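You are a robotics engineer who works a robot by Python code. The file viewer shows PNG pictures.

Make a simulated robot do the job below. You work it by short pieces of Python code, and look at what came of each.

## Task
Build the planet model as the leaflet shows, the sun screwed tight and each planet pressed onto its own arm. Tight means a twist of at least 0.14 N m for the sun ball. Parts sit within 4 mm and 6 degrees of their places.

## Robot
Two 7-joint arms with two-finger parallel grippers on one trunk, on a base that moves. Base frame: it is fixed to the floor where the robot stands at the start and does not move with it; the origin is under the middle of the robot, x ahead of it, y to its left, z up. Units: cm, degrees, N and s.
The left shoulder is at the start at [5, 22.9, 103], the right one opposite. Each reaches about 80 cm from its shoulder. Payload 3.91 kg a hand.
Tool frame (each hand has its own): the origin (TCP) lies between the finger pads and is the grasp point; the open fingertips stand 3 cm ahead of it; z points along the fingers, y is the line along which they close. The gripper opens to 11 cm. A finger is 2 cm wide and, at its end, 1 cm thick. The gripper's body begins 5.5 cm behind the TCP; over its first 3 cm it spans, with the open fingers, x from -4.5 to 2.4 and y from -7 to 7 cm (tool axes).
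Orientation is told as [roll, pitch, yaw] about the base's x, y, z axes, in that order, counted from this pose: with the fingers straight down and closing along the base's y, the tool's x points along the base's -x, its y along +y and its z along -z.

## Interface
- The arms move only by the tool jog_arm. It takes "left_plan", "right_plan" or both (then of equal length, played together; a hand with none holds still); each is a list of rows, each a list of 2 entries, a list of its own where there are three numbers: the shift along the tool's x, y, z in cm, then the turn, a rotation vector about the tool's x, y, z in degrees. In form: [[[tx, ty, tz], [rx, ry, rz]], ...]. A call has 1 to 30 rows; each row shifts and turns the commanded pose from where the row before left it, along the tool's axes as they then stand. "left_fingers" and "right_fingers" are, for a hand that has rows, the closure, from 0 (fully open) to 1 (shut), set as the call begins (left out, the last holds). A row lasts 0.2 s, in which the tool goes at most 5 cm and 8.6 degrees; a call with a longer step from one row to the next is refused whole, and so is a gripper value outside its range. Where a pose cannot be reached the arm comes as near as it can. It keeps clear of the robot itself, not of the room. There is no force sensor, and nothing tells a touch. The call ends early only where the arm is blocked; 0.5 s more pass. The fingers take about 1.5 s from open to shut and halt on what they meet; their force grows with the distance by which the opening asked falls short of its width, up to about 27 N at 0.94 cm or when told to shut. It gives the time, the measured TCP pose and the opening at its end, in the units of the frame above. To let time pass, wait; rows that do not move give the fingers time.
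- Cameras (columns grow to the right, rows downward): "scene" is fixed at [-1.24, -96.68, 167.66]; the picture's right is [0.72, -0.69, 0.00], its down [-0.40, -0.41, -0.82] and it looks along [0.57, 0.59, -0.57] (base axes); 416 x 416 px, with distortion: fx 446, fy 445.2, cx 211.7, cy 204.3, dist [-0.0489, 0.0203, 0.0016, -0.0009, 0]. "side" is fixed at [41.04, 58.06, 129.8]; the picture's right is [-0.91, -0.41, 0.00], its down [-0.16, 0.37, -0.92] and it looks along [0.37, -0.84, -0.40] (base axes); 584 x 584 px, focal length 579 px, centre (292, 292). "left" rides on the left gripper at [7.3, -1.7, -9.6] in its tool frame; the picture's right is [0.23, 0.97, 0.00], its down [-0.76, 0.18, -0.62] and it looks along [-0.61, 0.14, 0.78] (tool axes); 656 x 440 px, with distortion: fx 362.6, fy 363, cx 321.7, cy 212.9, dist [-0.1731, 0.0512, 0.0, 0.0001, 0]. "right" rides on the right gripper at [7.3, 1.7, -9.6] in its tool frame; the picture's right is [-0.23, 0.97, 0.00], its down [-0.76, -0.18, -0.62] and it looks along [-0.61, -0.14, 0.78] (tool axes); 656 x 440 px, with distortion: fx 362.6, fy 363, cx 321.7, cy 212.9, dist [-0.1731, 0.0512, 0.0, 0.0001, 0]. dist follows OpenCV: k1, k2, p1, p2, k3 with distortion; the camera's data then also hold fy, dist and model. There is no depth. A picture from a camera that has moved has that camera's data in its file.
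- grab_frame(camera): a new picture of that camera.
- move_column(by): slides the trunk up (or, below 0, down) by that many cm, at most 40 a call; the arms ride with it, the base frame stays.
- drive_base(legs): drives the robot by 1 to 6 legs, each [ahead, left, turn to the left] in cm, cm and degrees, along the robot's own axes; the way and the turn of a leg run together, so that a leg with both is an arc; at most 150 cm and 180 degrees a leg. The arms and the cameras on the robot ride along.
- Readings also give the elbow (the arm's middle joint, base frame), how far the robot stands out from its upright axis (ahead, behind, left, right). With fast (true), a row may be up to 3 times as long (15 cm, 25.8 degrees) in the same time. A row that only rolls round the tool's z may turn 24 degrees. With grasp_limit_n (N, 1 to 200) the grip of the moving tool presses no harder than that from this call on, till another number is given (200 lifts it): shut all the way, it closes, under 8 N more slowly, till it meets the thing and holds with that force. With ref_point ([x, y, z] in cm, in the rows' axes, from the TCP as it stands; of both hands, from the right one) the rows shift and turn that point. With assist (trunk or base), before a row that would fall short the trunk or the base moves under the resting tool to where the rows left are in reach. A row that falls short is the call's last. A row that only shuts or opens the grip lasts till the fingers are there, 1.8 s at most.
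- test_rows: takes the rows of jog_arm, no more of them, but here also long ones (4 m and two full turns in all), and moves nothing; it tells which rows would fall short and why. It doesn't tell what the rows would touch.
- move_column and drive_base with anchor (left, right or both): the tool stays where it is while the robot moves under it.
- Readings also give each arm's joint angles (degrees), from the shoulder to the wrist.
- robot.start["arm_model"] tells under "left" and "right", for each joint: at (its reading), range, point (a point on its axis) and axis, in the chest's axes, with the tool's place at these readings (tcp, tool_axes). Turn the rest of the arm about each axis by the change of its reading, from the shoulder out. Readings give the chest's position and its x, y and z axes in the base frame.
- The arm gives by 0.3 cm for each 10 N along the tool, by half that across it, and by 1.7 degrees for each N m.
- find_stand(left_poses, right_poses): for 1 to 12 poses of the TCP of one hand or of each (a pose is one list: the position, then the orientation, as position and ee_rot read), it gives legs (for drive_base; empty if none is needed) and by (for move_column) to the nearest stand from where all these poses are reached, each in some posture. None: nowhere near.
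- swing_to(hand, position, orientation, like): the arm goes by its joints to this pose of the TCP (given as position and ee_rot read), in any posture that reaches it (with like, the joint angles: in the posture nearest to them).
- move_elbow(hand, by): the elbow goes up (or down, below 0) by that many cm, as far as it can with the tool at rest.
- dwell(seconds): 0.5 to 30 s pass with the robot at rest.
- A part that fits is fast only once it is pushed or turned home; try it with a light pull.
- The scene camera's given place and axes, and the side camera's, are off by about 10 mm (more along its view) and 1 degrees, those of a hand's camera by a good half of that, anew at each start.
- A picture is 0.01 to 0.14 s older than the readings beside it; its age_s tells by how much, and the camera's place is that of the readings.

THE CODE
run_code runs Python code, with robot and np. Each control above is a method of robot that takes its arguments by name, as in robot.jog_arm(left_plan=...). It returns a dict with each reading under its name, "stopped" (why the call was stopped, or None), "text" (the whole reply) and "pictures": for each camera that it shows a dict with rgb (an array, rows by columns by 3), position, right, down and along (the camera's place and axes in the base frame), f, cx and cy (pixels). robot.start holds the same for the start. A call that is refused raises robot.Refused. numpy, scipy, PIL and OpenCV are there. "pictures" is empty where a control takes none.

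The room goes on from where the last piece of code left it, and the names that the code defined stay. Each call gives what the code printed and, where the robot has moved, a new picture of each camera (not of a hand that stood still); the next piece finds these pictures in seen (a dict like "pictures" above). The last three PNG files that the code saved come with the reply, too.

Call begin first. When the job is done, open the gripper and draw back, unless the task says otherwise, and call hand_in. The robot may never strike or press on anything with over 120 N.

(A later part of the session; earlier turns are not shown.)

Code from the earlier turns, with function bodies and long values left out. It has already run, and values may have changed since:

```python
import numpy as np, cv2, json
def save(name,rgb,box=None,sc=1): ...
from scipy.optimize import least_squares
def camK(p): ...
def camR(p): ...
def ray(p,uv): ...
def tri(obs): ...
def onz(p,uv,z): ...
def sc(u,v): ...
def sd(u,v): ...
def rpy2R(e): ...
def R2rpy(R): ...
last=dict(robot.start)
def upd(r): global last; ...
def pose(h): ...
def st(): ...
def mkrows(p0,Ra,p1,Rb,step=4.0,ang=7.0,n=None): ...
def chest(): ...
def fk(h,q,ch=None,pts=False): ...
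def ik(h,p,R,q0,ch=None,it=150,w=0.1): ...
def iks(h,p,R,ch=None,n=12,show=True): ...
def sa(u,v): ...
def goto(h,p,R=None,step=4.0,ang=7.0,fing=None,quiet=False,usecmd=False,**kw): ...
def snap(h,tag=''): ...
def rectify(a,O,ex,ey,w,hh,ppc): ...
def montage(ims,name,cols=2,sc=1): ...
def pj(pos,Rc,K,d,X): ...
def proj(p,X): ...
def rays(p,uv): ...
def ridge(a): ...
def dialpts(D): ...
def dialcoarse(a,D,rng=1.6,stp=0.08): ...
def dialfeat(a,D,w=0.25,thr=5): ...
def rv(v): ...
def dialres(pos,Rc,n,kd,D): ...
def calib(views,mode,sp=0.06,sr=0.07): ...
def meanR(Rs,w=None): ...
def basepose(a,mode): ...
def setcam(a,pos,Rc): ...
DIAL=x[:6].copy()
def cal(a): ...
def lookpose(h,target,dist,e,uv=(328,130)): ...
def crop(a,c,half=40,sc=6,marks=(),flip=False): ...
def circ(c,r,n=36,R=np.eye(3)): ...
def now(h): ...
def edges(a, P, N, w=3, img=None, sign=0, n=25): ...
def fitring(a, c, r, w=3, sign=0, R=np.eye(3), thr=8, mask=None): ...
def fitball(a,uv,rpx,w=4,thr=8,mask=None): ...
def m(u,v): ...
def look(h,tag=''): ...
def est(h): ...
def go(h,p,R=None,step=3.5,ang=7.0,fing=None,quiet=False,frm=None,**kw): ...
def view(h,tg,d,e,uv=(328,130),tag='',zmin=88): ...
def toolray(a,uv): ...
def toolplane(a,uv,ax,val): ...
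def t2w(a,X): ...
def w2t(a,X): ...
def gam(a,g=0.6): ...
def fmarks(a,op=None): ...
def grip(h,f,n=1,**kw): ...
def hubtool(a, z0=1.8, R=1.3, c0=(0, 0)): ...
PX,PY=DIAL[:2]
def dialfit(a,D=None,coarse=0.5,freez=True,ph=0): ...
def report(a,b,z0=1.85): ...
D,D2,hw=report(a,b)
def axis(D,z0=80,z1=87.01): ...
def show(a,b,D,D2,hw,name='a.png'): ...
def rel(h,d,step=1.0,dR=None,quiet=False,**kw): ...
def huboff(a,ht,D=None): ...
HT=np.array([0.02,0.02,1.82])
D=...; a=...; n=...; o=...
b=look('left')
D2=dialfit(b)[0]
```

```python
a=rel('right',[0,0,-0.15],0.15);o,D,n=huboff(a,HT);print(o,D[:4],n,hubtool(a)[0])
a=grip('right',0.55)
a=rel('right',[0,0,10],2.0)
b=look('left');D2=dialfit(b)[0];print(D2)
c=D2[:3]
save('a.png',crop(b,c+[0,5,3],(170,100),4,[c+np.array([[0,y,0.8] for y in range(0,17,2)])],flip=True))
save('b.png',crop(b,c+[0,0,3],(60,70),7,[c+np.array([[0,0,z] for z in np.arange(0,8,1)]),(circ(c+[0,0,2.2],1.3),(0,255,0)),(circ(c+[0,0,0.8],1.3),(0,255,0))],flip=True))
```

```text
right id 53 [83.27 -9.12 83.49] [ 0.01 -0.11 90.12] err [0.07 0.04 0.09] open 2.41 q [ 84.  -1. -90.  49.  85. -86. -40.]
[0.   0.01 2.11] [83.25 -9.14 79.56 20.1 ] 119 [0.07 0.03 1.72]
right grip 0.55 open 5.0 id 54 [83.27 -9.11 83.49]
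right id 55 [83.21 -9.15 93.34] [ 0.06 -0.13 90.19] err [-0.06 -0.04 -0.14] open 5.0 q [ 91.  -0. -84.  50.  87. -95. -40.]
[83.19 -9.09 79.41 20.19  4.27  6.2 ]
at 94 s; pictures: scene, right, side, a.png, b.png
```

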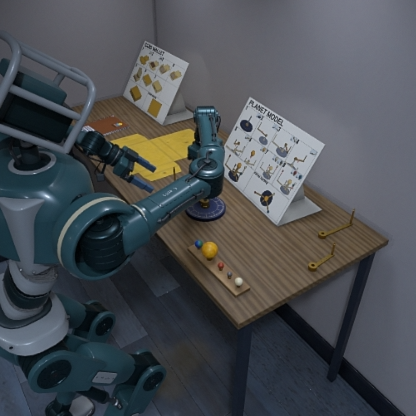

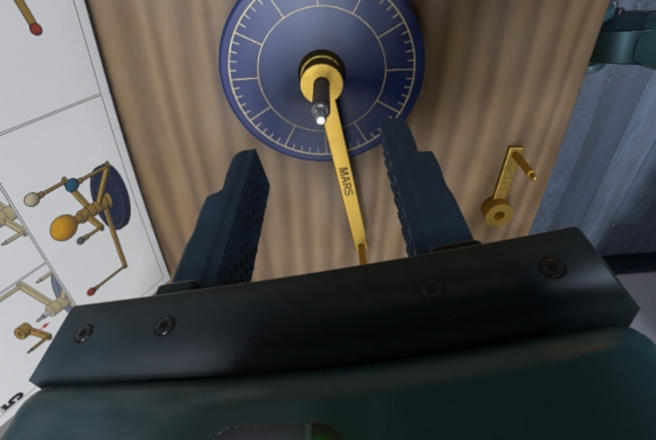

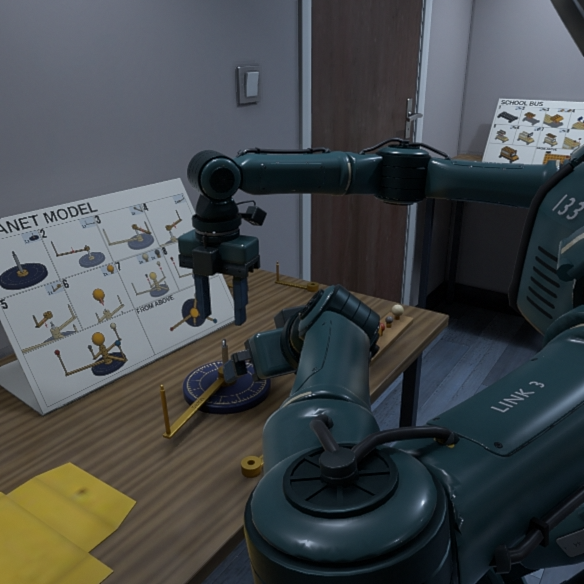

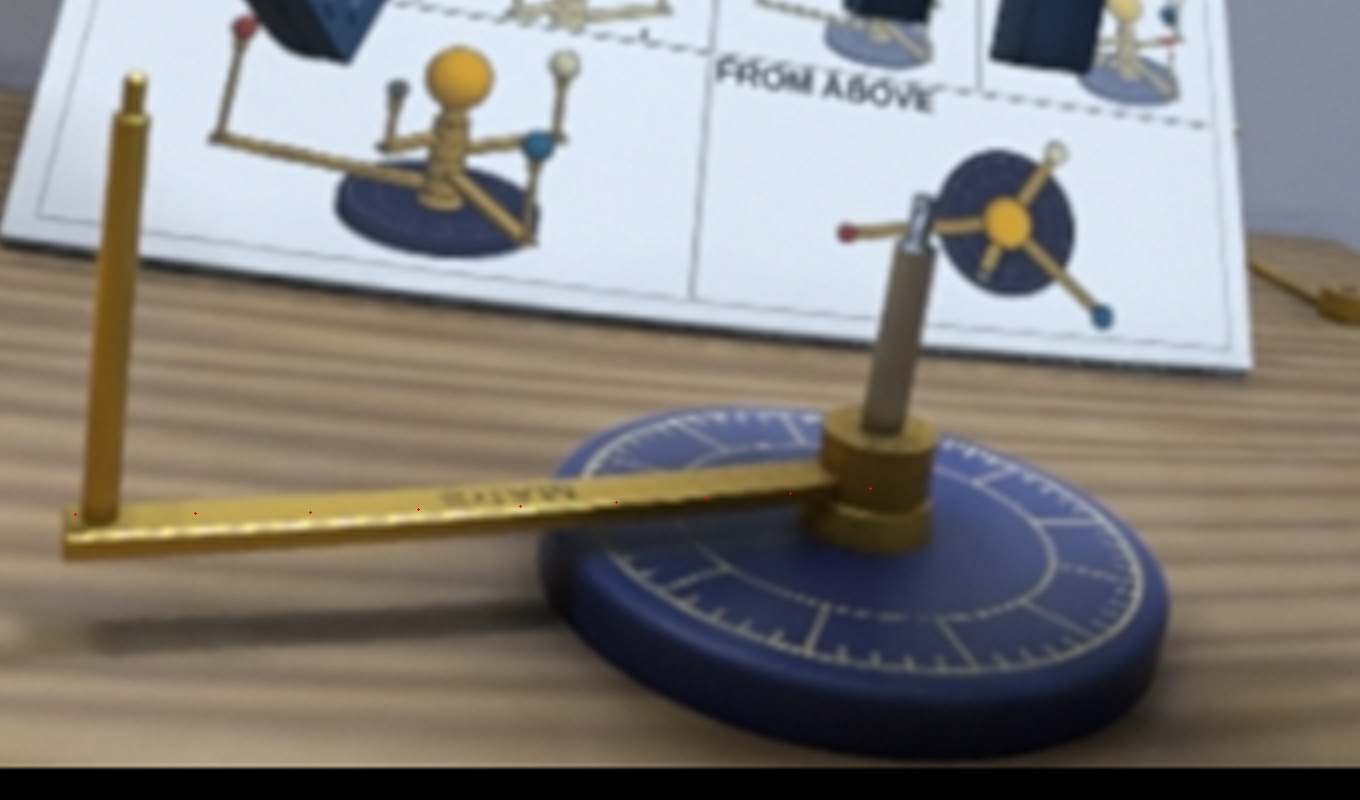

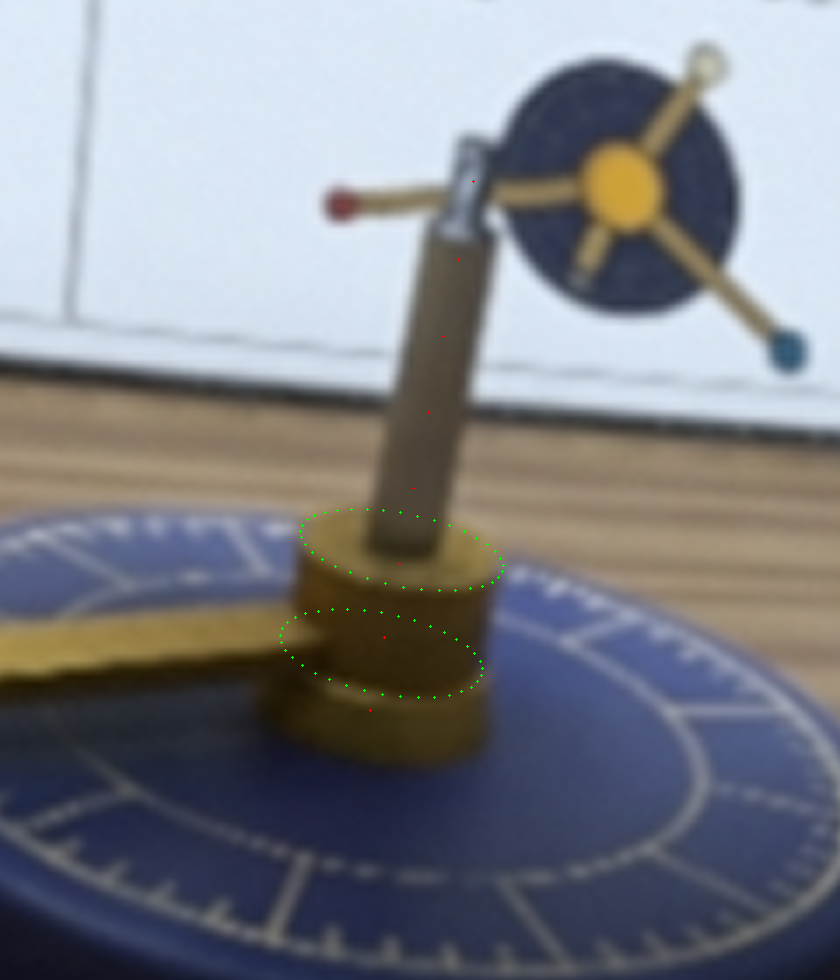

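```python
go('right',[80,-15,100],[0,0,90])
go('right',[72,-42,100],[0,0,150])
go('left',[60,20,104],[0,-10,-20])
r=upd(robot.drive_base(legs=[[13.5,0,0]]));st()
for p in([100,-45.1,81.3],[100,-45.1,95]): print(ik('right',np.array(p),rpy2R([0,0,170]),last['right_joint angles']))
```

```text
right id 57 [ 79.98 -15.13 100.07] [ 0.04  0.09 90.14] err [-0.02 -0.13  0.07] open 5.0 q [  96.   13.  -79.   68.   91. -104.  -34.]
right id 58 [ 72.04 -41.73 100.16] [  0.22  -0.01 149.84] err [0.04 0.27 0.16] open 5.0 q [  96.   60.  -78.   99.   96. -107. -110.]
left id 60 [ 60.13  19.67 104.24] [ -0.04  -9.8  -20.33] err [ 0.13 -0.33  0.24] open 11.0 q [ 114.   78.  -84.  128.  -72.  102. -147.]
left [73.25, 19.77, 104.21] [-0.1, -9.8, -20.3] open 11.0 q [114.4, 77.9, -83.5, 128.2, -71.9, 101.9, -146.8] elb [52.51, 42.65, 111.95]
right [85.27, -41.89, 100.13] [0.2, 0.0, 149.9] open 5.0 q [96.0, 59.5, -78.0, 98.8, 95.8, -106.6, -109.7] elb [62.11, -58.83, 110.4]
t 101.1 base [40.24, -10.14, -0.0] chest [40.17, -10.11, 108.37] [-30.2, 20.1] [53.4, 29.5, 59.1, 55.2]
(array([  79.66,   36.98,  -85.35,   50.87,   84.59,  -83.55, -156.36]), np.float64(3.480934286106927e-14), np.float64(1.8123182714243272e-14))
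(array([  96.22,   37.83,  -90.81,   52.34,   92.05,  -95.38, -155.65]), np.float64(7.105427357601002e-15), np.float64(2.0983558843305165e-14))
at 101 s; pictures: scene, right, left, side
```

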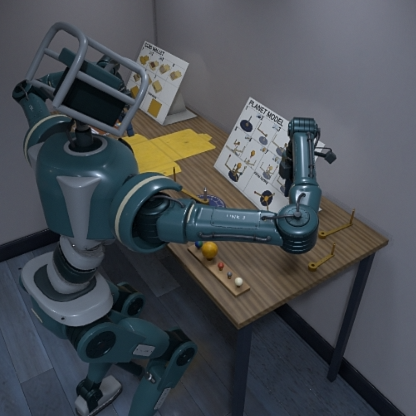

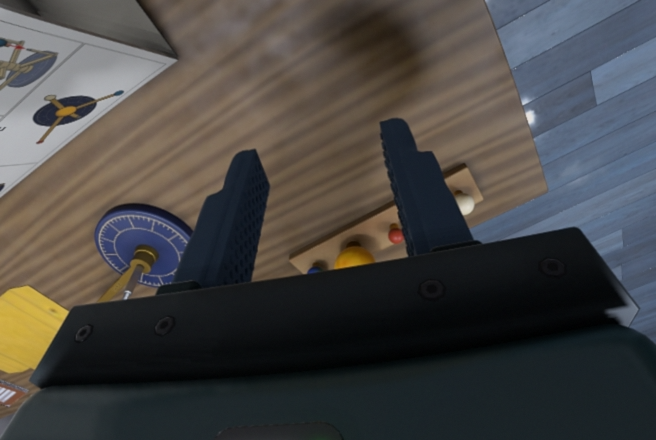

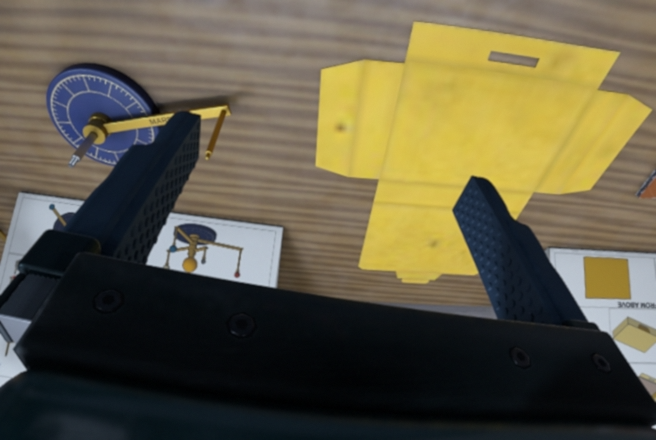

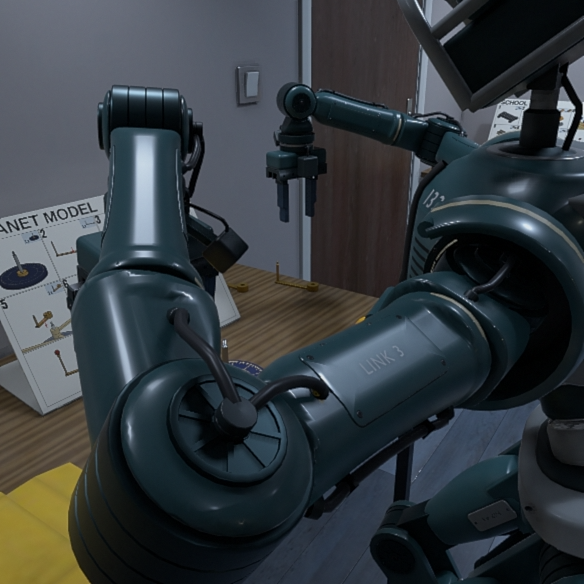

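```python
a1=go('right',[98,-50,96],[0,0,130])
a2=go('right',[100,-45.5,92],[0,0,169])
for a in(a1,a2): print(fitring(a,[100.04,-45.14,79.48],0.5,5,1,thr=4))
montage([a1['rgb'],a2['rgb']],'a.png',2,1.2)
save('b.png',rectify(a1,np.array([95,-53,78.5]),np.array([1,0,0]),np.array([0,1,0]),20,14,40))
```

```text
right id 62 [ 98.05 -49.97  95.85] [  0.06  -0.09 129.82] err [ 0.05  0.03 -0.15] open 5.0 q [  92.   44.  -80.   54.   85. -100. -120.]
right id 63 [ 99.9  -45.49  92.22] [  0.01   0.05 168.96] err [-0.1   0.01  0.22] open 5.0 q [  89.   38.  -81.   53.   84.  -96. -155.]
(array([100.22, -45.19,  79.48]), np.float64(0.48433115858915193), np.float64(0.004595932623021631), np.int64(60))
(array([100.14, -45.19,  79.48]), np.float64(0.49611526665243183), np.float64(0.0039855165382172986), np.int64(60))
at 104 s; pictures: scene, right, side, a.png, b.png
```

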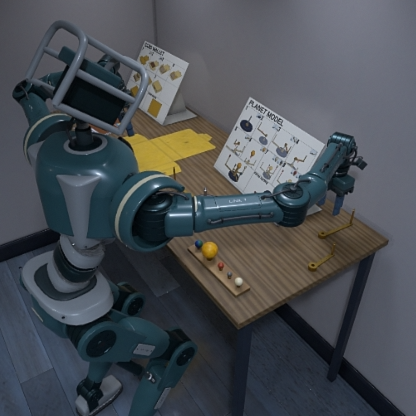

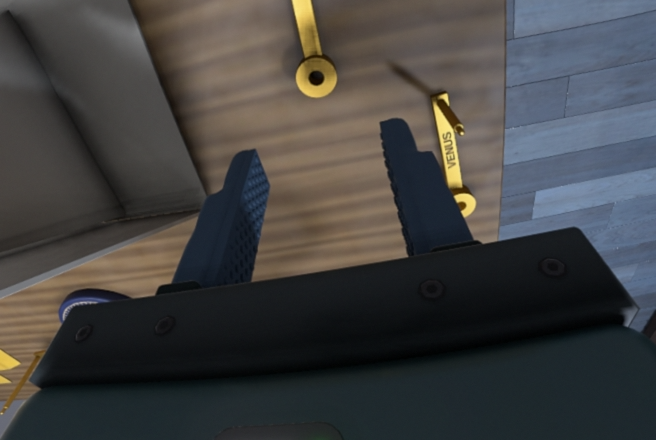

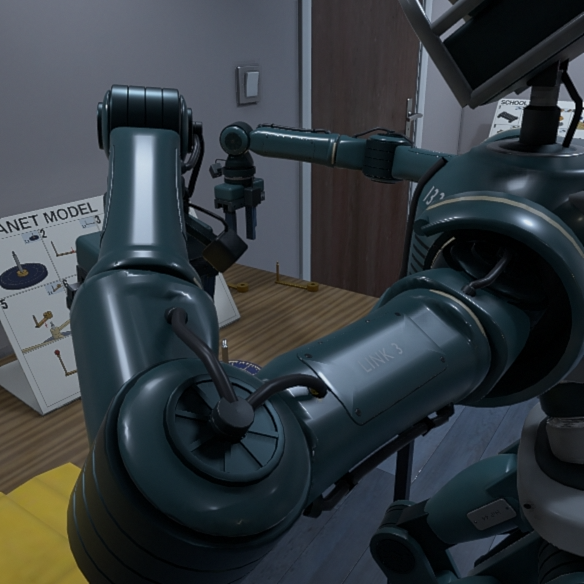

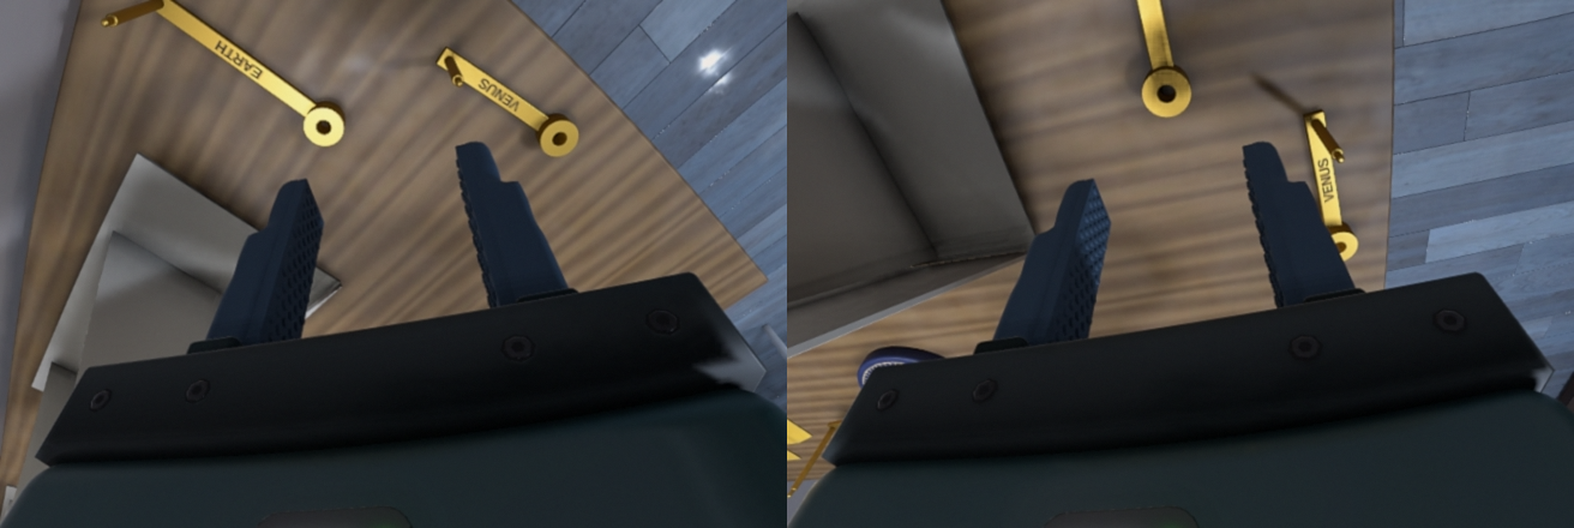

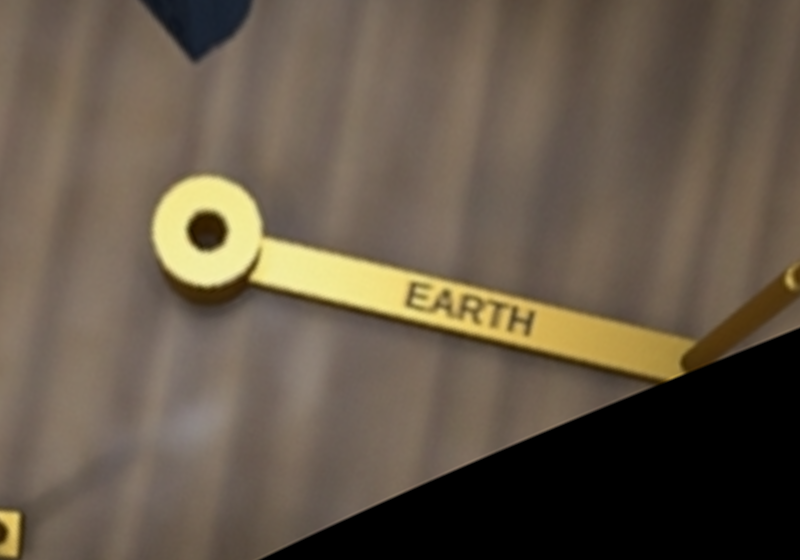

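```python
def pickhub(h,c,yaw,zg=81.25):
    a=go(h,[c[0],c[1],84.5],[0,0,yaw],step=2)
    c,r,e,n=fitring(a,[c[0],c[1],79.48],0.5,6,1,thr=4);print(c,r,e,n)
    assert abs(r-0.5)<0.05 and n>40
    a=go(h,[c[0],c[1],zg],[0,0,yaw],step=1)
    ht=hubtool(a);print(ht)
    assert np.hypot(*ht[0][:2])<0.25
    a0=grip(h,1.0);print(hubtool(a0))
    a1=rel(h,[0,0,3],0.7);print(hubtool(a1))
    montage([crop(gam(x),(325,140),(50,130),4) for x in(a,a0,a1)],'a.png',3)
    return a1
a=pickhub('right',[100.14,-45.19],166.4)
```

```text
right id 64 [100.34 -45.17  84.42] [  0.02  -0.1  166.65] err [ 0.2   0.02 -0.08] open 5.0 q [  83.   37.  -86.   50.   86.  -86. -154.]
[100.14 -45.12  79.48] 0.5026245450469422 0.0035254585904646862 60
right id 65 [100.   -45.14  81.24] [  0.07  -0.11 166.67] err [-0.15 -0.02 -0.01] open 5.0 q [  80.   36.  -86.   50.   85.  -83. -154.]
(array([ 0.17, -0.02,  1.8 ]), np.float64(0.005384699304729401), np.int64(60))
right grip 1.0 open 2.4 id 66 [ 99.97 -45.18  81.29]
(array([0.17, 0.02, 1.8 ]), np.float64(0.00528181559003027), np.int64(48))
right id 67 [ 99.97 -45.14  84.18] [  0.09  -0.14 166.1 ] err [-0.01  0.04 -0.11] open 2.41 q [  82.   38.  -85.   52.   85.  -87. -152.]
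(array([0.16, 0.02, 1.82]), np.float64(0.006265463433407614), np.int64(45))
at 109 s; pictures: scene, right, side, a.png
```

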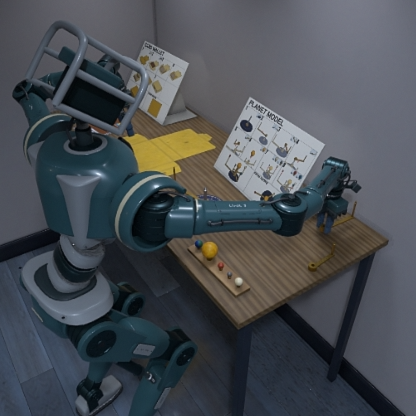

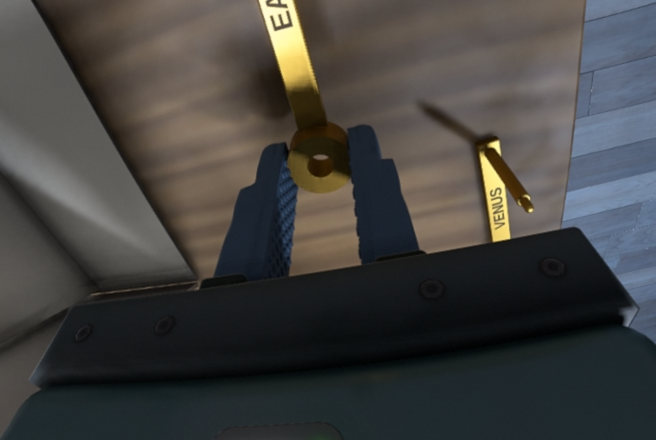

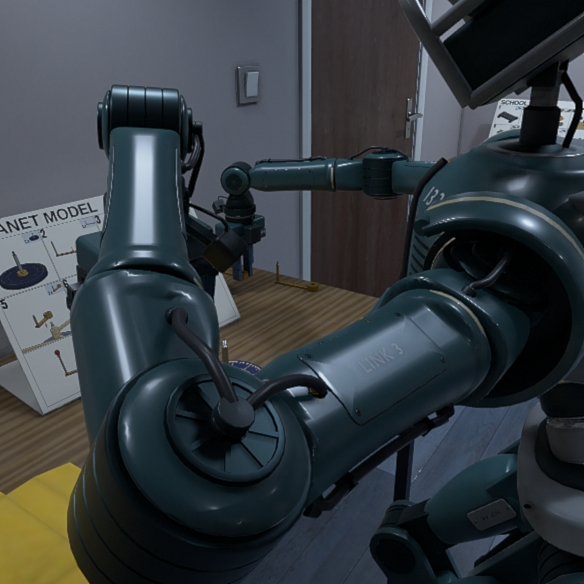

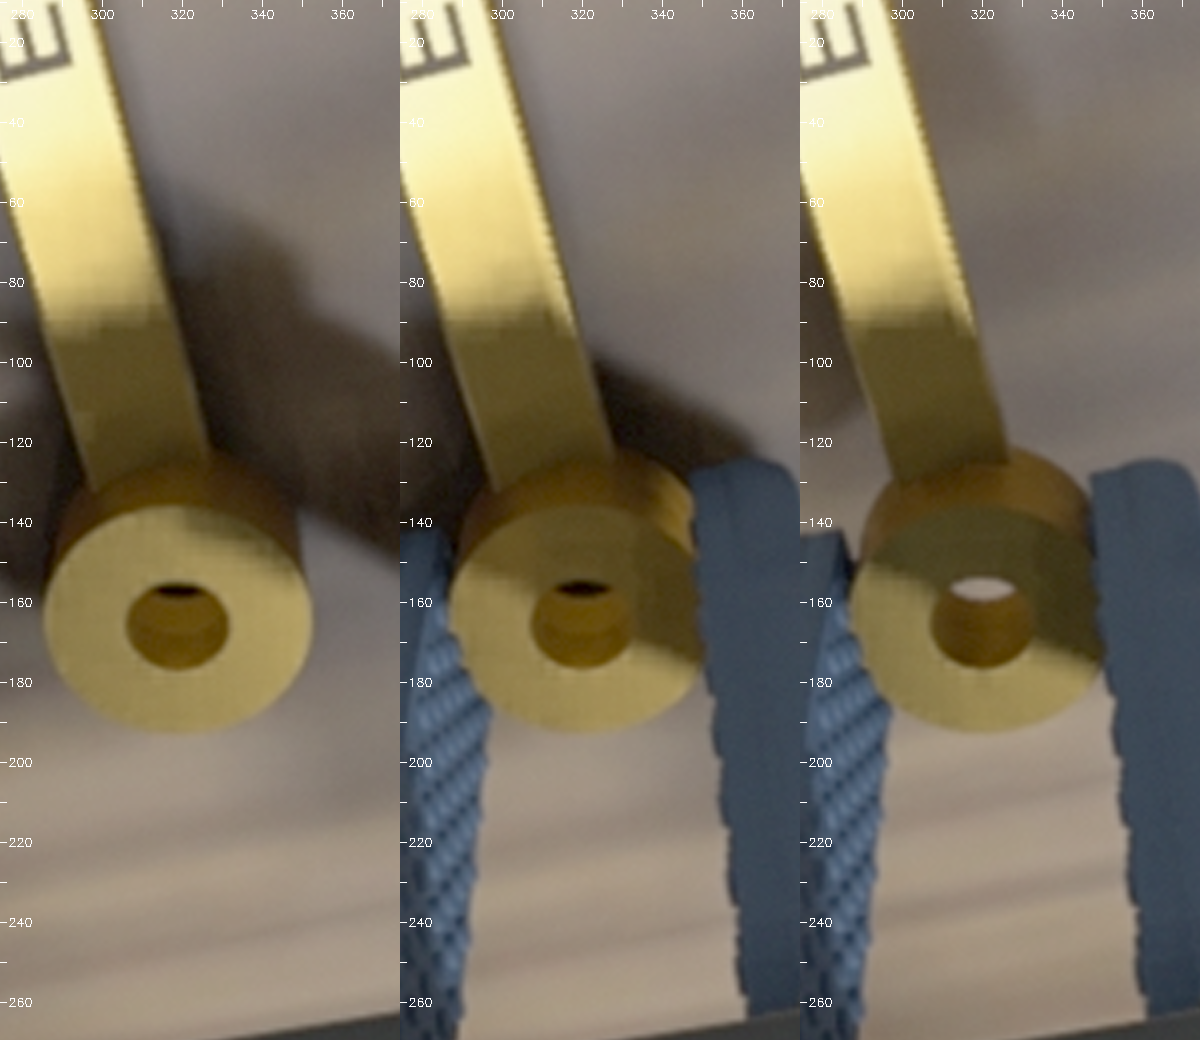

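```python
go('right',[99,-46,94],[0,0,166.4],step=2.5)
go('right',[84,-44,95],[0,0,140],step=2.5,ang=6)
go('right',[80,-28,95],[0,0,40],step=2.5,ang=6)
go('right',[PX,PY,95],[0,0,40],step=2.5)
a=go('right',[PX,PY,91.3],[0,0,40],step=1.5)
print(hubtool(a));HT=np.array([0.16,0.02,1.81]);o,D,n=huboff(a,HT);print(o,D,n)
save('a.png',crop(gam(a),(322,120),(110,110),5,[axis(D),circ(t2w(a,HT),1.3),(dialpts(D)[0],(0,255,0))]))
```

```text
right id 68 [ 98.96 -45.88  94.05] [  0.03   0.02 166.69] err [-0.04  0.12  0.05] open 2.41 q [  91.   40.  -81.   56.   85.  -98. -152.]
right id 69 [ 83.96 -44.15  94.97] [ -0.33   0.07 139.98] err [-0.04 -0.15 -0.03] open 2.41 q [  86.   66.  -76.  104.   91. -100. -102.]
right id 70 [ 80.09 -28.05  94.76] [-0.01  0.02 39.8 ] err [ 0.09 -0.05 -0.24] open 2.41 q [  88.   47.  -78.  116.   94. -101.   28.]
right id 71 [83.18 -9.11 95.06] [-0.06  0.01 39.92] err [-0.03  0.03  0.06] open 2.41 q [ 91.  12. -81.  91.  91. -99.  39.]
right id 72 [83.31 -9.08 91.29] [-0.1   0.02 40.53] err [ 0.09  0.06 -0.01] open 2.41 q [ 88.  13. -83.  92.  88. -96.  38.]
(array([0.14, 0.01, 1.86]), np.float64(0.004587130901661407), np.int64(51))
[-0.08 -0.04 10.01] [83.26 -9.14 79.47 20.17  4.27  6.2 ] 112
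at 119 s; pictures: scene, right, side, a.png
```

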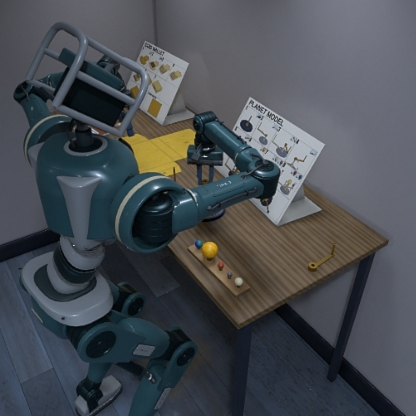

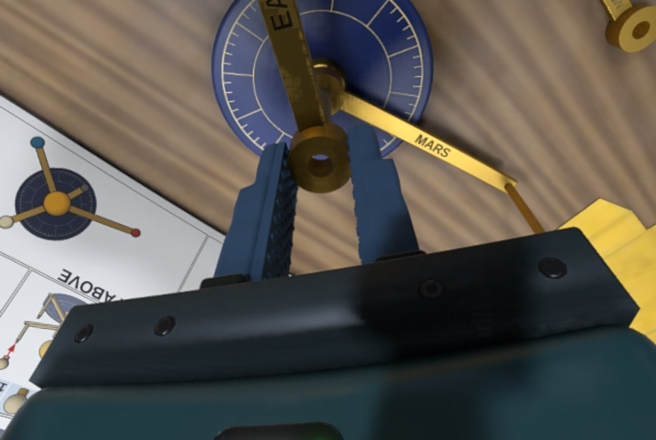

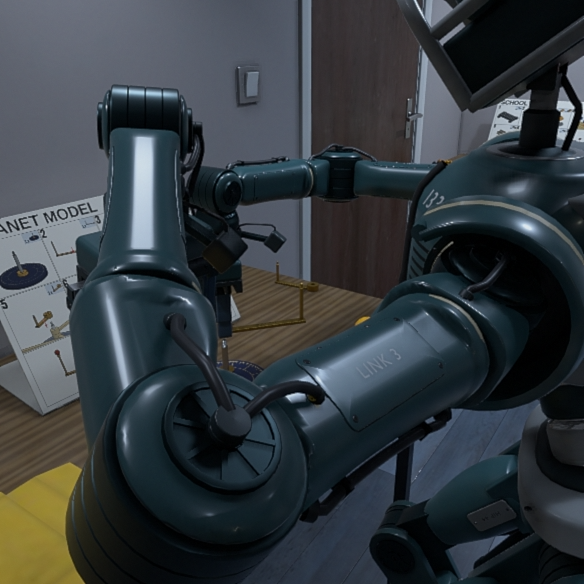

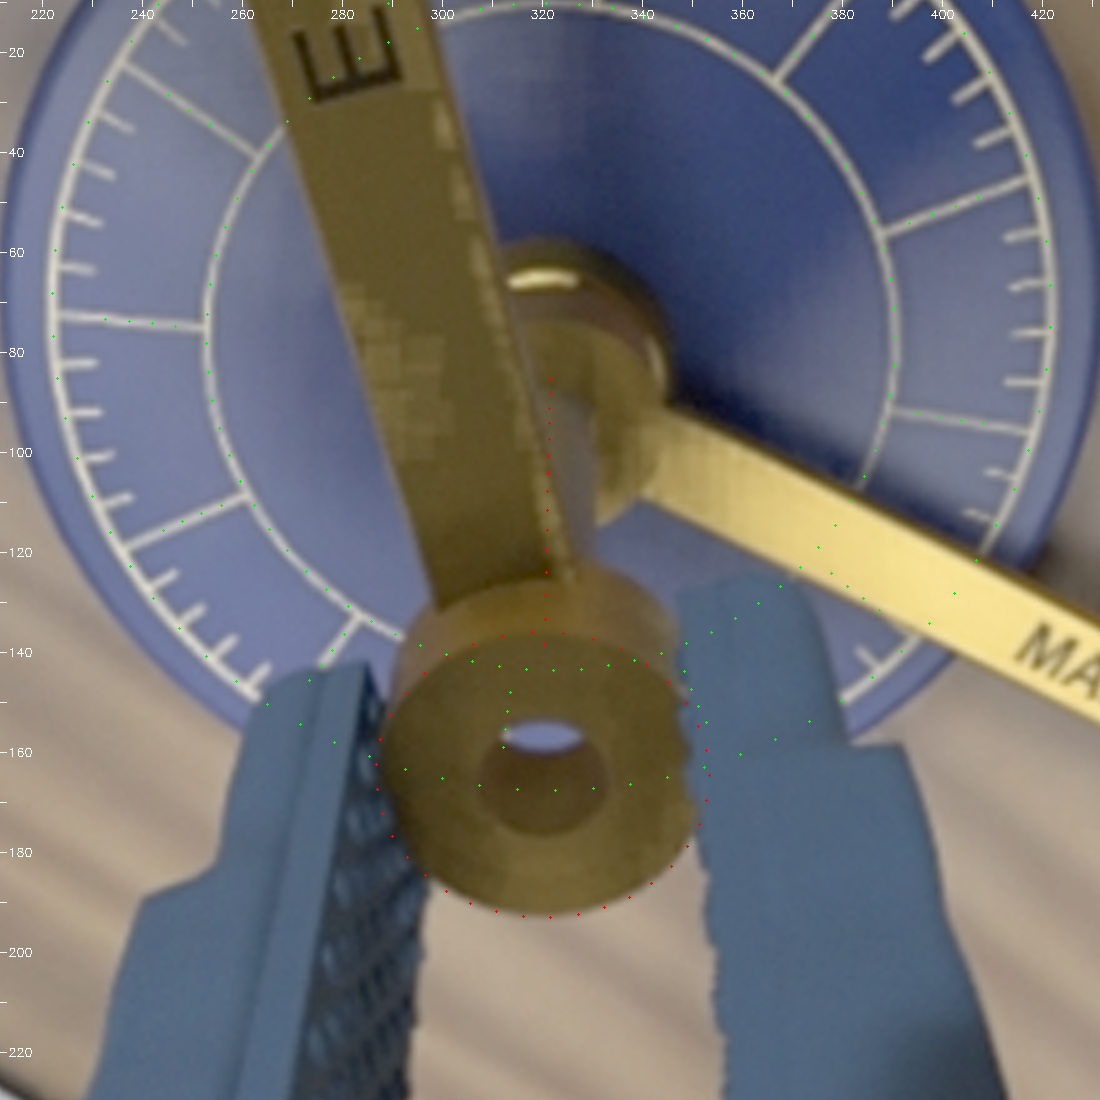

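```python
def descend(h,HT,levels):
    a=look(h);o,D,n=huboff(a,HT);ims=[]
    for tz,stp in levels:
        if np.hypot(*o[:2])>0.3 or n<50: print('abort',o,n);break
        a=rel(h,[-o[0]*0.8,-o[1]*0.8,tz-o[2]],stp,quiet=True);o,D,n=huboff(a,HT)
        ht=hubtool(a,HT[2],c0=HT[:2])[0];print(tz,o,D[:4],n,ht,R2rpy(a['TR']))
        ims.append(crop(gam(a),proj(a,t2w(a,HT))-[0,10],(45,55),4,[axis(D),circ(t2w(a,HT),1.3)]))
        if abs(ht[2]-HT[2])>0.25 or abs(o[2]-tz)>0.3: print('abort2');break
    montage(ims,'a.png',3);return a,o,D
a,o,D=descend('right',HT,[(9.3,.5),(8.2,.4),(7.1,.25),(5.2,.5),(3.9,.5),(3.55,.2)])
```

```text
9.3 [0.   0.01 9.34] [83.26 -9.11 79.55 20.16] 111 [0.14 0.01 1.86] [-0.09 -0.01 40.51]
8.2 [-0.    0.06  8.24] [83.3  -9.1  79.49 20.17] 107 [0.13 0.   1.88] [-0.12 -0.04 40.56]
7.1 [-0.   -0.02  7.  ] [83.23 -9.14 79.44 20.09] 107 [0.12 0.   1.89] [-0.07 -0.19 40.48]
5.2 [-0.   -0.02  5.37] [83.24 -9.14 79.5  20.12] 111 [0.11 0.01 1.9 ] [-0.07 -0.24 40.5 ]
3.9 [ 0.   -0.01  3.85] [83.24 -9.06 79.56 20.11] 111 [ 0.16 -0.13  2.13] [-0.03 -0.22 40.5 ]
abort2
at 124 s; pictures: scene, right, side, a.png
```

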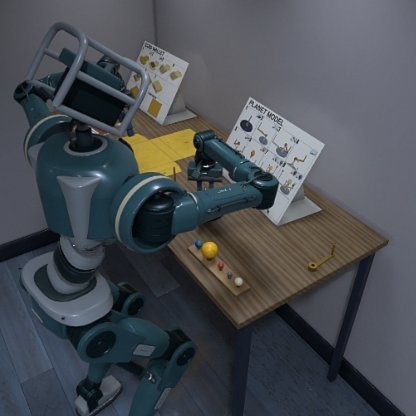

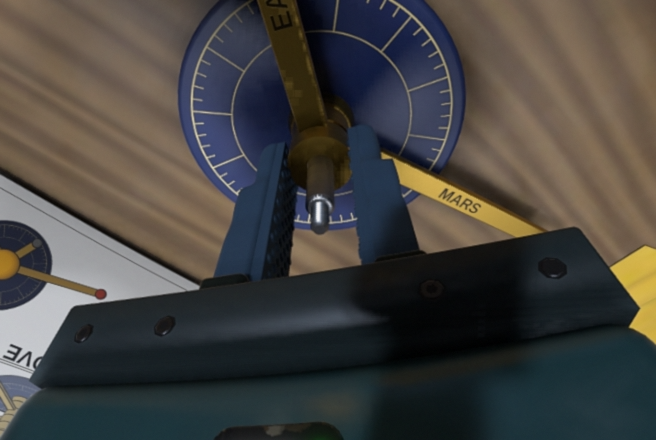

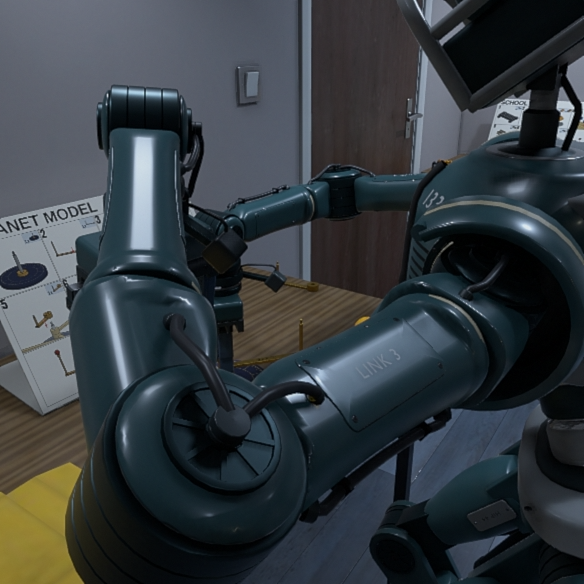

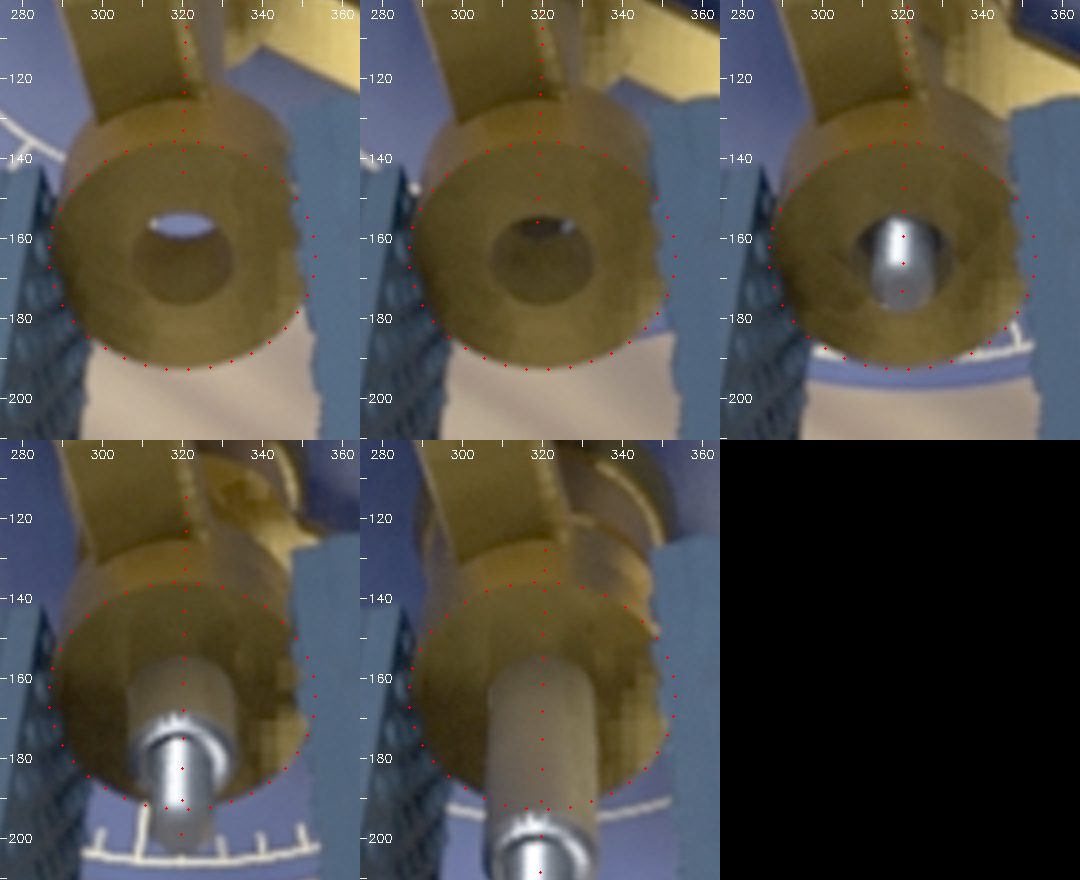

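```python
a=rel('right',[0,0,-0.35],0.2);o,D,n=huboff(a,HT);print(o,D[:4])
a=grip('right',0.55)
a=rel('right',[0,0,10],2.0);D=dialfit(a)[0];print(D)
im1=crop(gam(a),D[:3]+[0,0,3],50,6,[circ(D[:3]+[0,0,3.6],1.3)])
go('right',[82,-30,96],[0,0,20])
a=go('right',[85,-51.4,91],[0,0,-4.5])
print(fitring(a,[85.62,-51.45,79.48],0.5,6,1,thr=4))
montage([im1,rectify(a,np.array([82,-57,78.5]),np.array([1,0,0]),np.array([0,1,0]),15,12,50)],'a.png',2)
```

```text
right id 79 [83.38 -9.08 84.92] [-0.11 -0.34 40.48] err [ 0.01 -0.09  0.05] open 2.41 q [ 81.  13. -87.  92.  81. -91.  38.]
[ 0.   -0.01  3.63] [83.26 -9.16 79.48 20.09]
right grip 0.55 open 4.99 id 80 [83.29 -9.14 84.73]
right id 81 [83.19 -9.21 95.05] [-0.18  0.14 40.52] err [-0.1  -0.07  0.33] open 4.99 q [  91.   12.  -80.   91.   91. -100.   39.]
[83.24 -9.18 79.56 20.12  4.27  6.2 ]
right id 82 [ 82.06 -30.04  95.69] [ 0.34 -0.38 19.94] err [ 0.06 -0.04 -0.31] open 4.99 q [  90.   49.  -77.  111.   95. -102.   42.]
right id 83 [ 84.9  -51.49  91.04] [-0.22 -0.02 -4.5 ] err [-0.1  -0.09  0.04] open 4.99 q [ 84.  71. -78.  95.  88. -96.  28.]
(array([ 85.97, -51.54,  79.48]), np.float64(0.49599266898140243), np.float64(0.0025692307484037336), np.int64(60))
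at 131 s; pictures: scene, right, side, a.png
```

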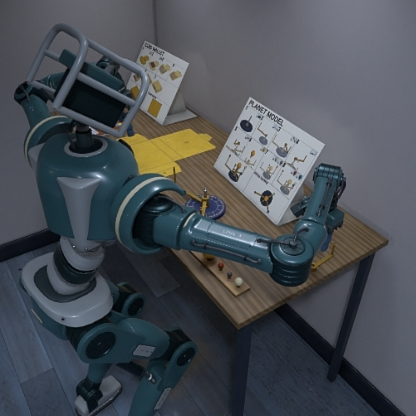

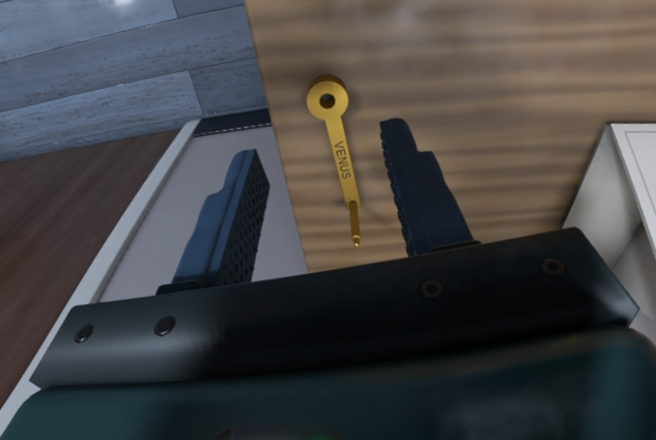

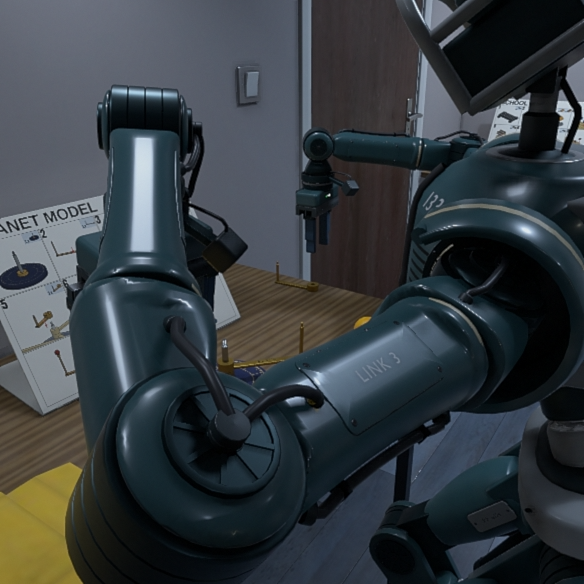

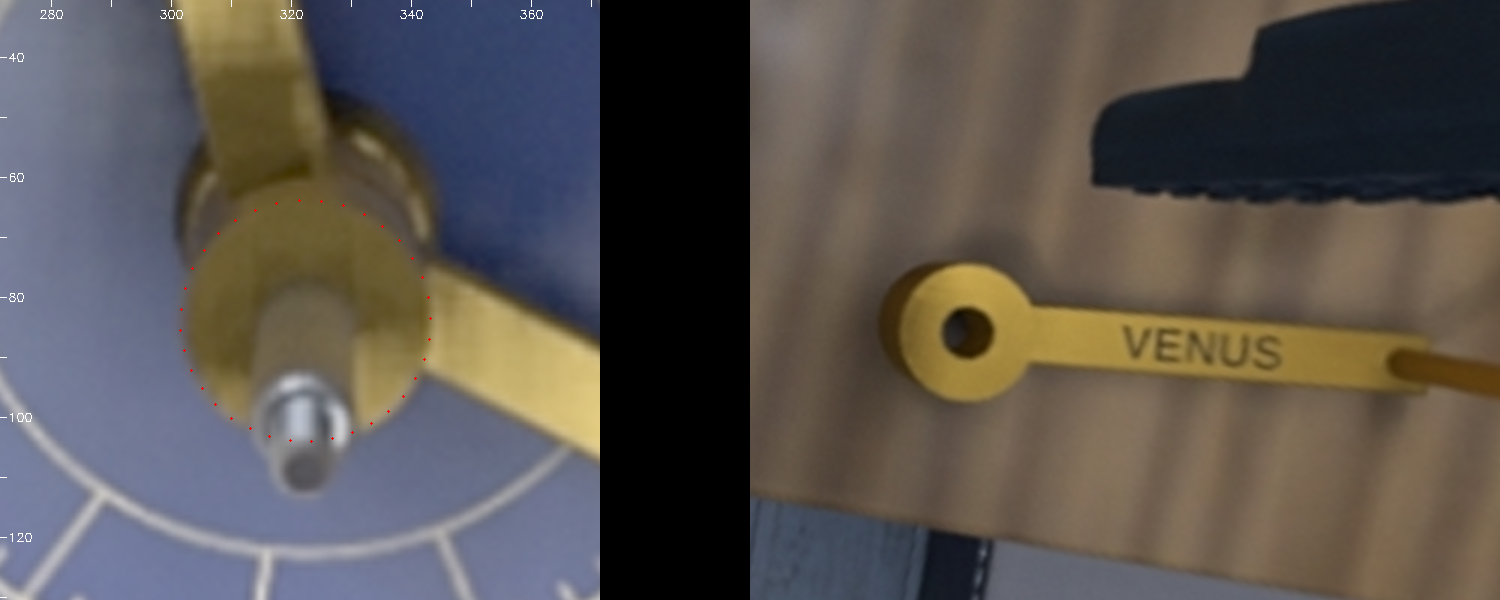

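```python
a=pickhub('right',[85.95,-51.54],-4.4)
HT=hubtool(a)[0]
go('right',[85,-50,95],[0,0,-4.4],step=2.5)
go('right',[80,-28,96],[0,0,-45],step=2.5,ang=6)
go('right',[PX,PY,96],[0,0,-45],step=2.5)
a=go('right',[PX,PY,91.3],[0,0,-45],step=1.5)
print(hubtool(a),HT);o,D,n=huboff(a,HT);print(o,D,n)
save('b.png',crop(gam(a),(322,150),(110,130),4,[axis(D),circ(t2w(a,HT),1.3),(dialpts(D)[0],(0,255,0))]))
```

```text
right id 84 [ 85.91 -51.31  84.44] [-0.3  -0.02 -4.45] err [-0.04  0.23 -0.06] open 4.99 q [ 76.  69. -80.  93.  85. -87.  28.]
[ 85.97 -51.5   79.48] 0.5020793354835361 0.0022493476127099787 60
right id 85 [ 85.88 -51.52  81.16] [ 0.01  0.41 -4.44] err [-0.08 -0.02 -0.09] open 4.99 q [ 74.  68. -84.  91.  84. -82.  27.]
(array([-0.01,  0.04,  1.71]), np.float64(0.0039349561001902345), np.int64(58))
right grip 1.0 open 2.42 id 86 [ 85.87 -51.61  81.27]
(array([-0.04,  0.03,  1.85]), np.float64(0.0041818937486103325), np.int64(50))
right id 87 [ 85.93 -51.58  84.21] [ 0.41  0.07 -4.47] err [ 0.06  0.03 -0.06] open 2.42 q [ 77.  69. -82.  92.  86. -86.  27.]
(array([-0.06,  0.02,  1.88]), np.float64(0.004008369869788142), np.int64(50))
right id 88 [ 85.03 -49.95  94.98] [-0.    0.39 -4.46] err [ 0.03  0.05 -0.02] open 2.42 q [  86.   69.  -75.   96.   90. -102.   31.]
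right id 89 [ 79.8  -28.05  95.95] [ -0.    -0.31 -45.09] err [-0.2  -0.05 -0.05] open 2.42 q [  88.   47.  -75.  116.   95. -103.  114.]
right id 90 [83.28 -9.04 96.22] [  0.03  -0.3  -45.  ] err [0.07 0.11 0.22] open 2.42 q [  92.   12.  -81.   91.   92. -100.  124.]
right id 91 [83.21 -9.01 91.21] [  0.02   0.21 -44.96] err [-0.01  0.13 -0.09] open 2.41 q [ 87.  13. -84.  92.  88. -96. 124.]
(array([-0.09,  0.02,  1.93]), np.float64(0.0072302322475121805), np.int64(46)) [-0.06  0.02  1.88]
[-0.02  0.03  9.81] [83.29 -9.06 79.52 20.19  4.27  6.2 ] 106
at 144 s; pictures: scene, right, side, a.png, b.png
```

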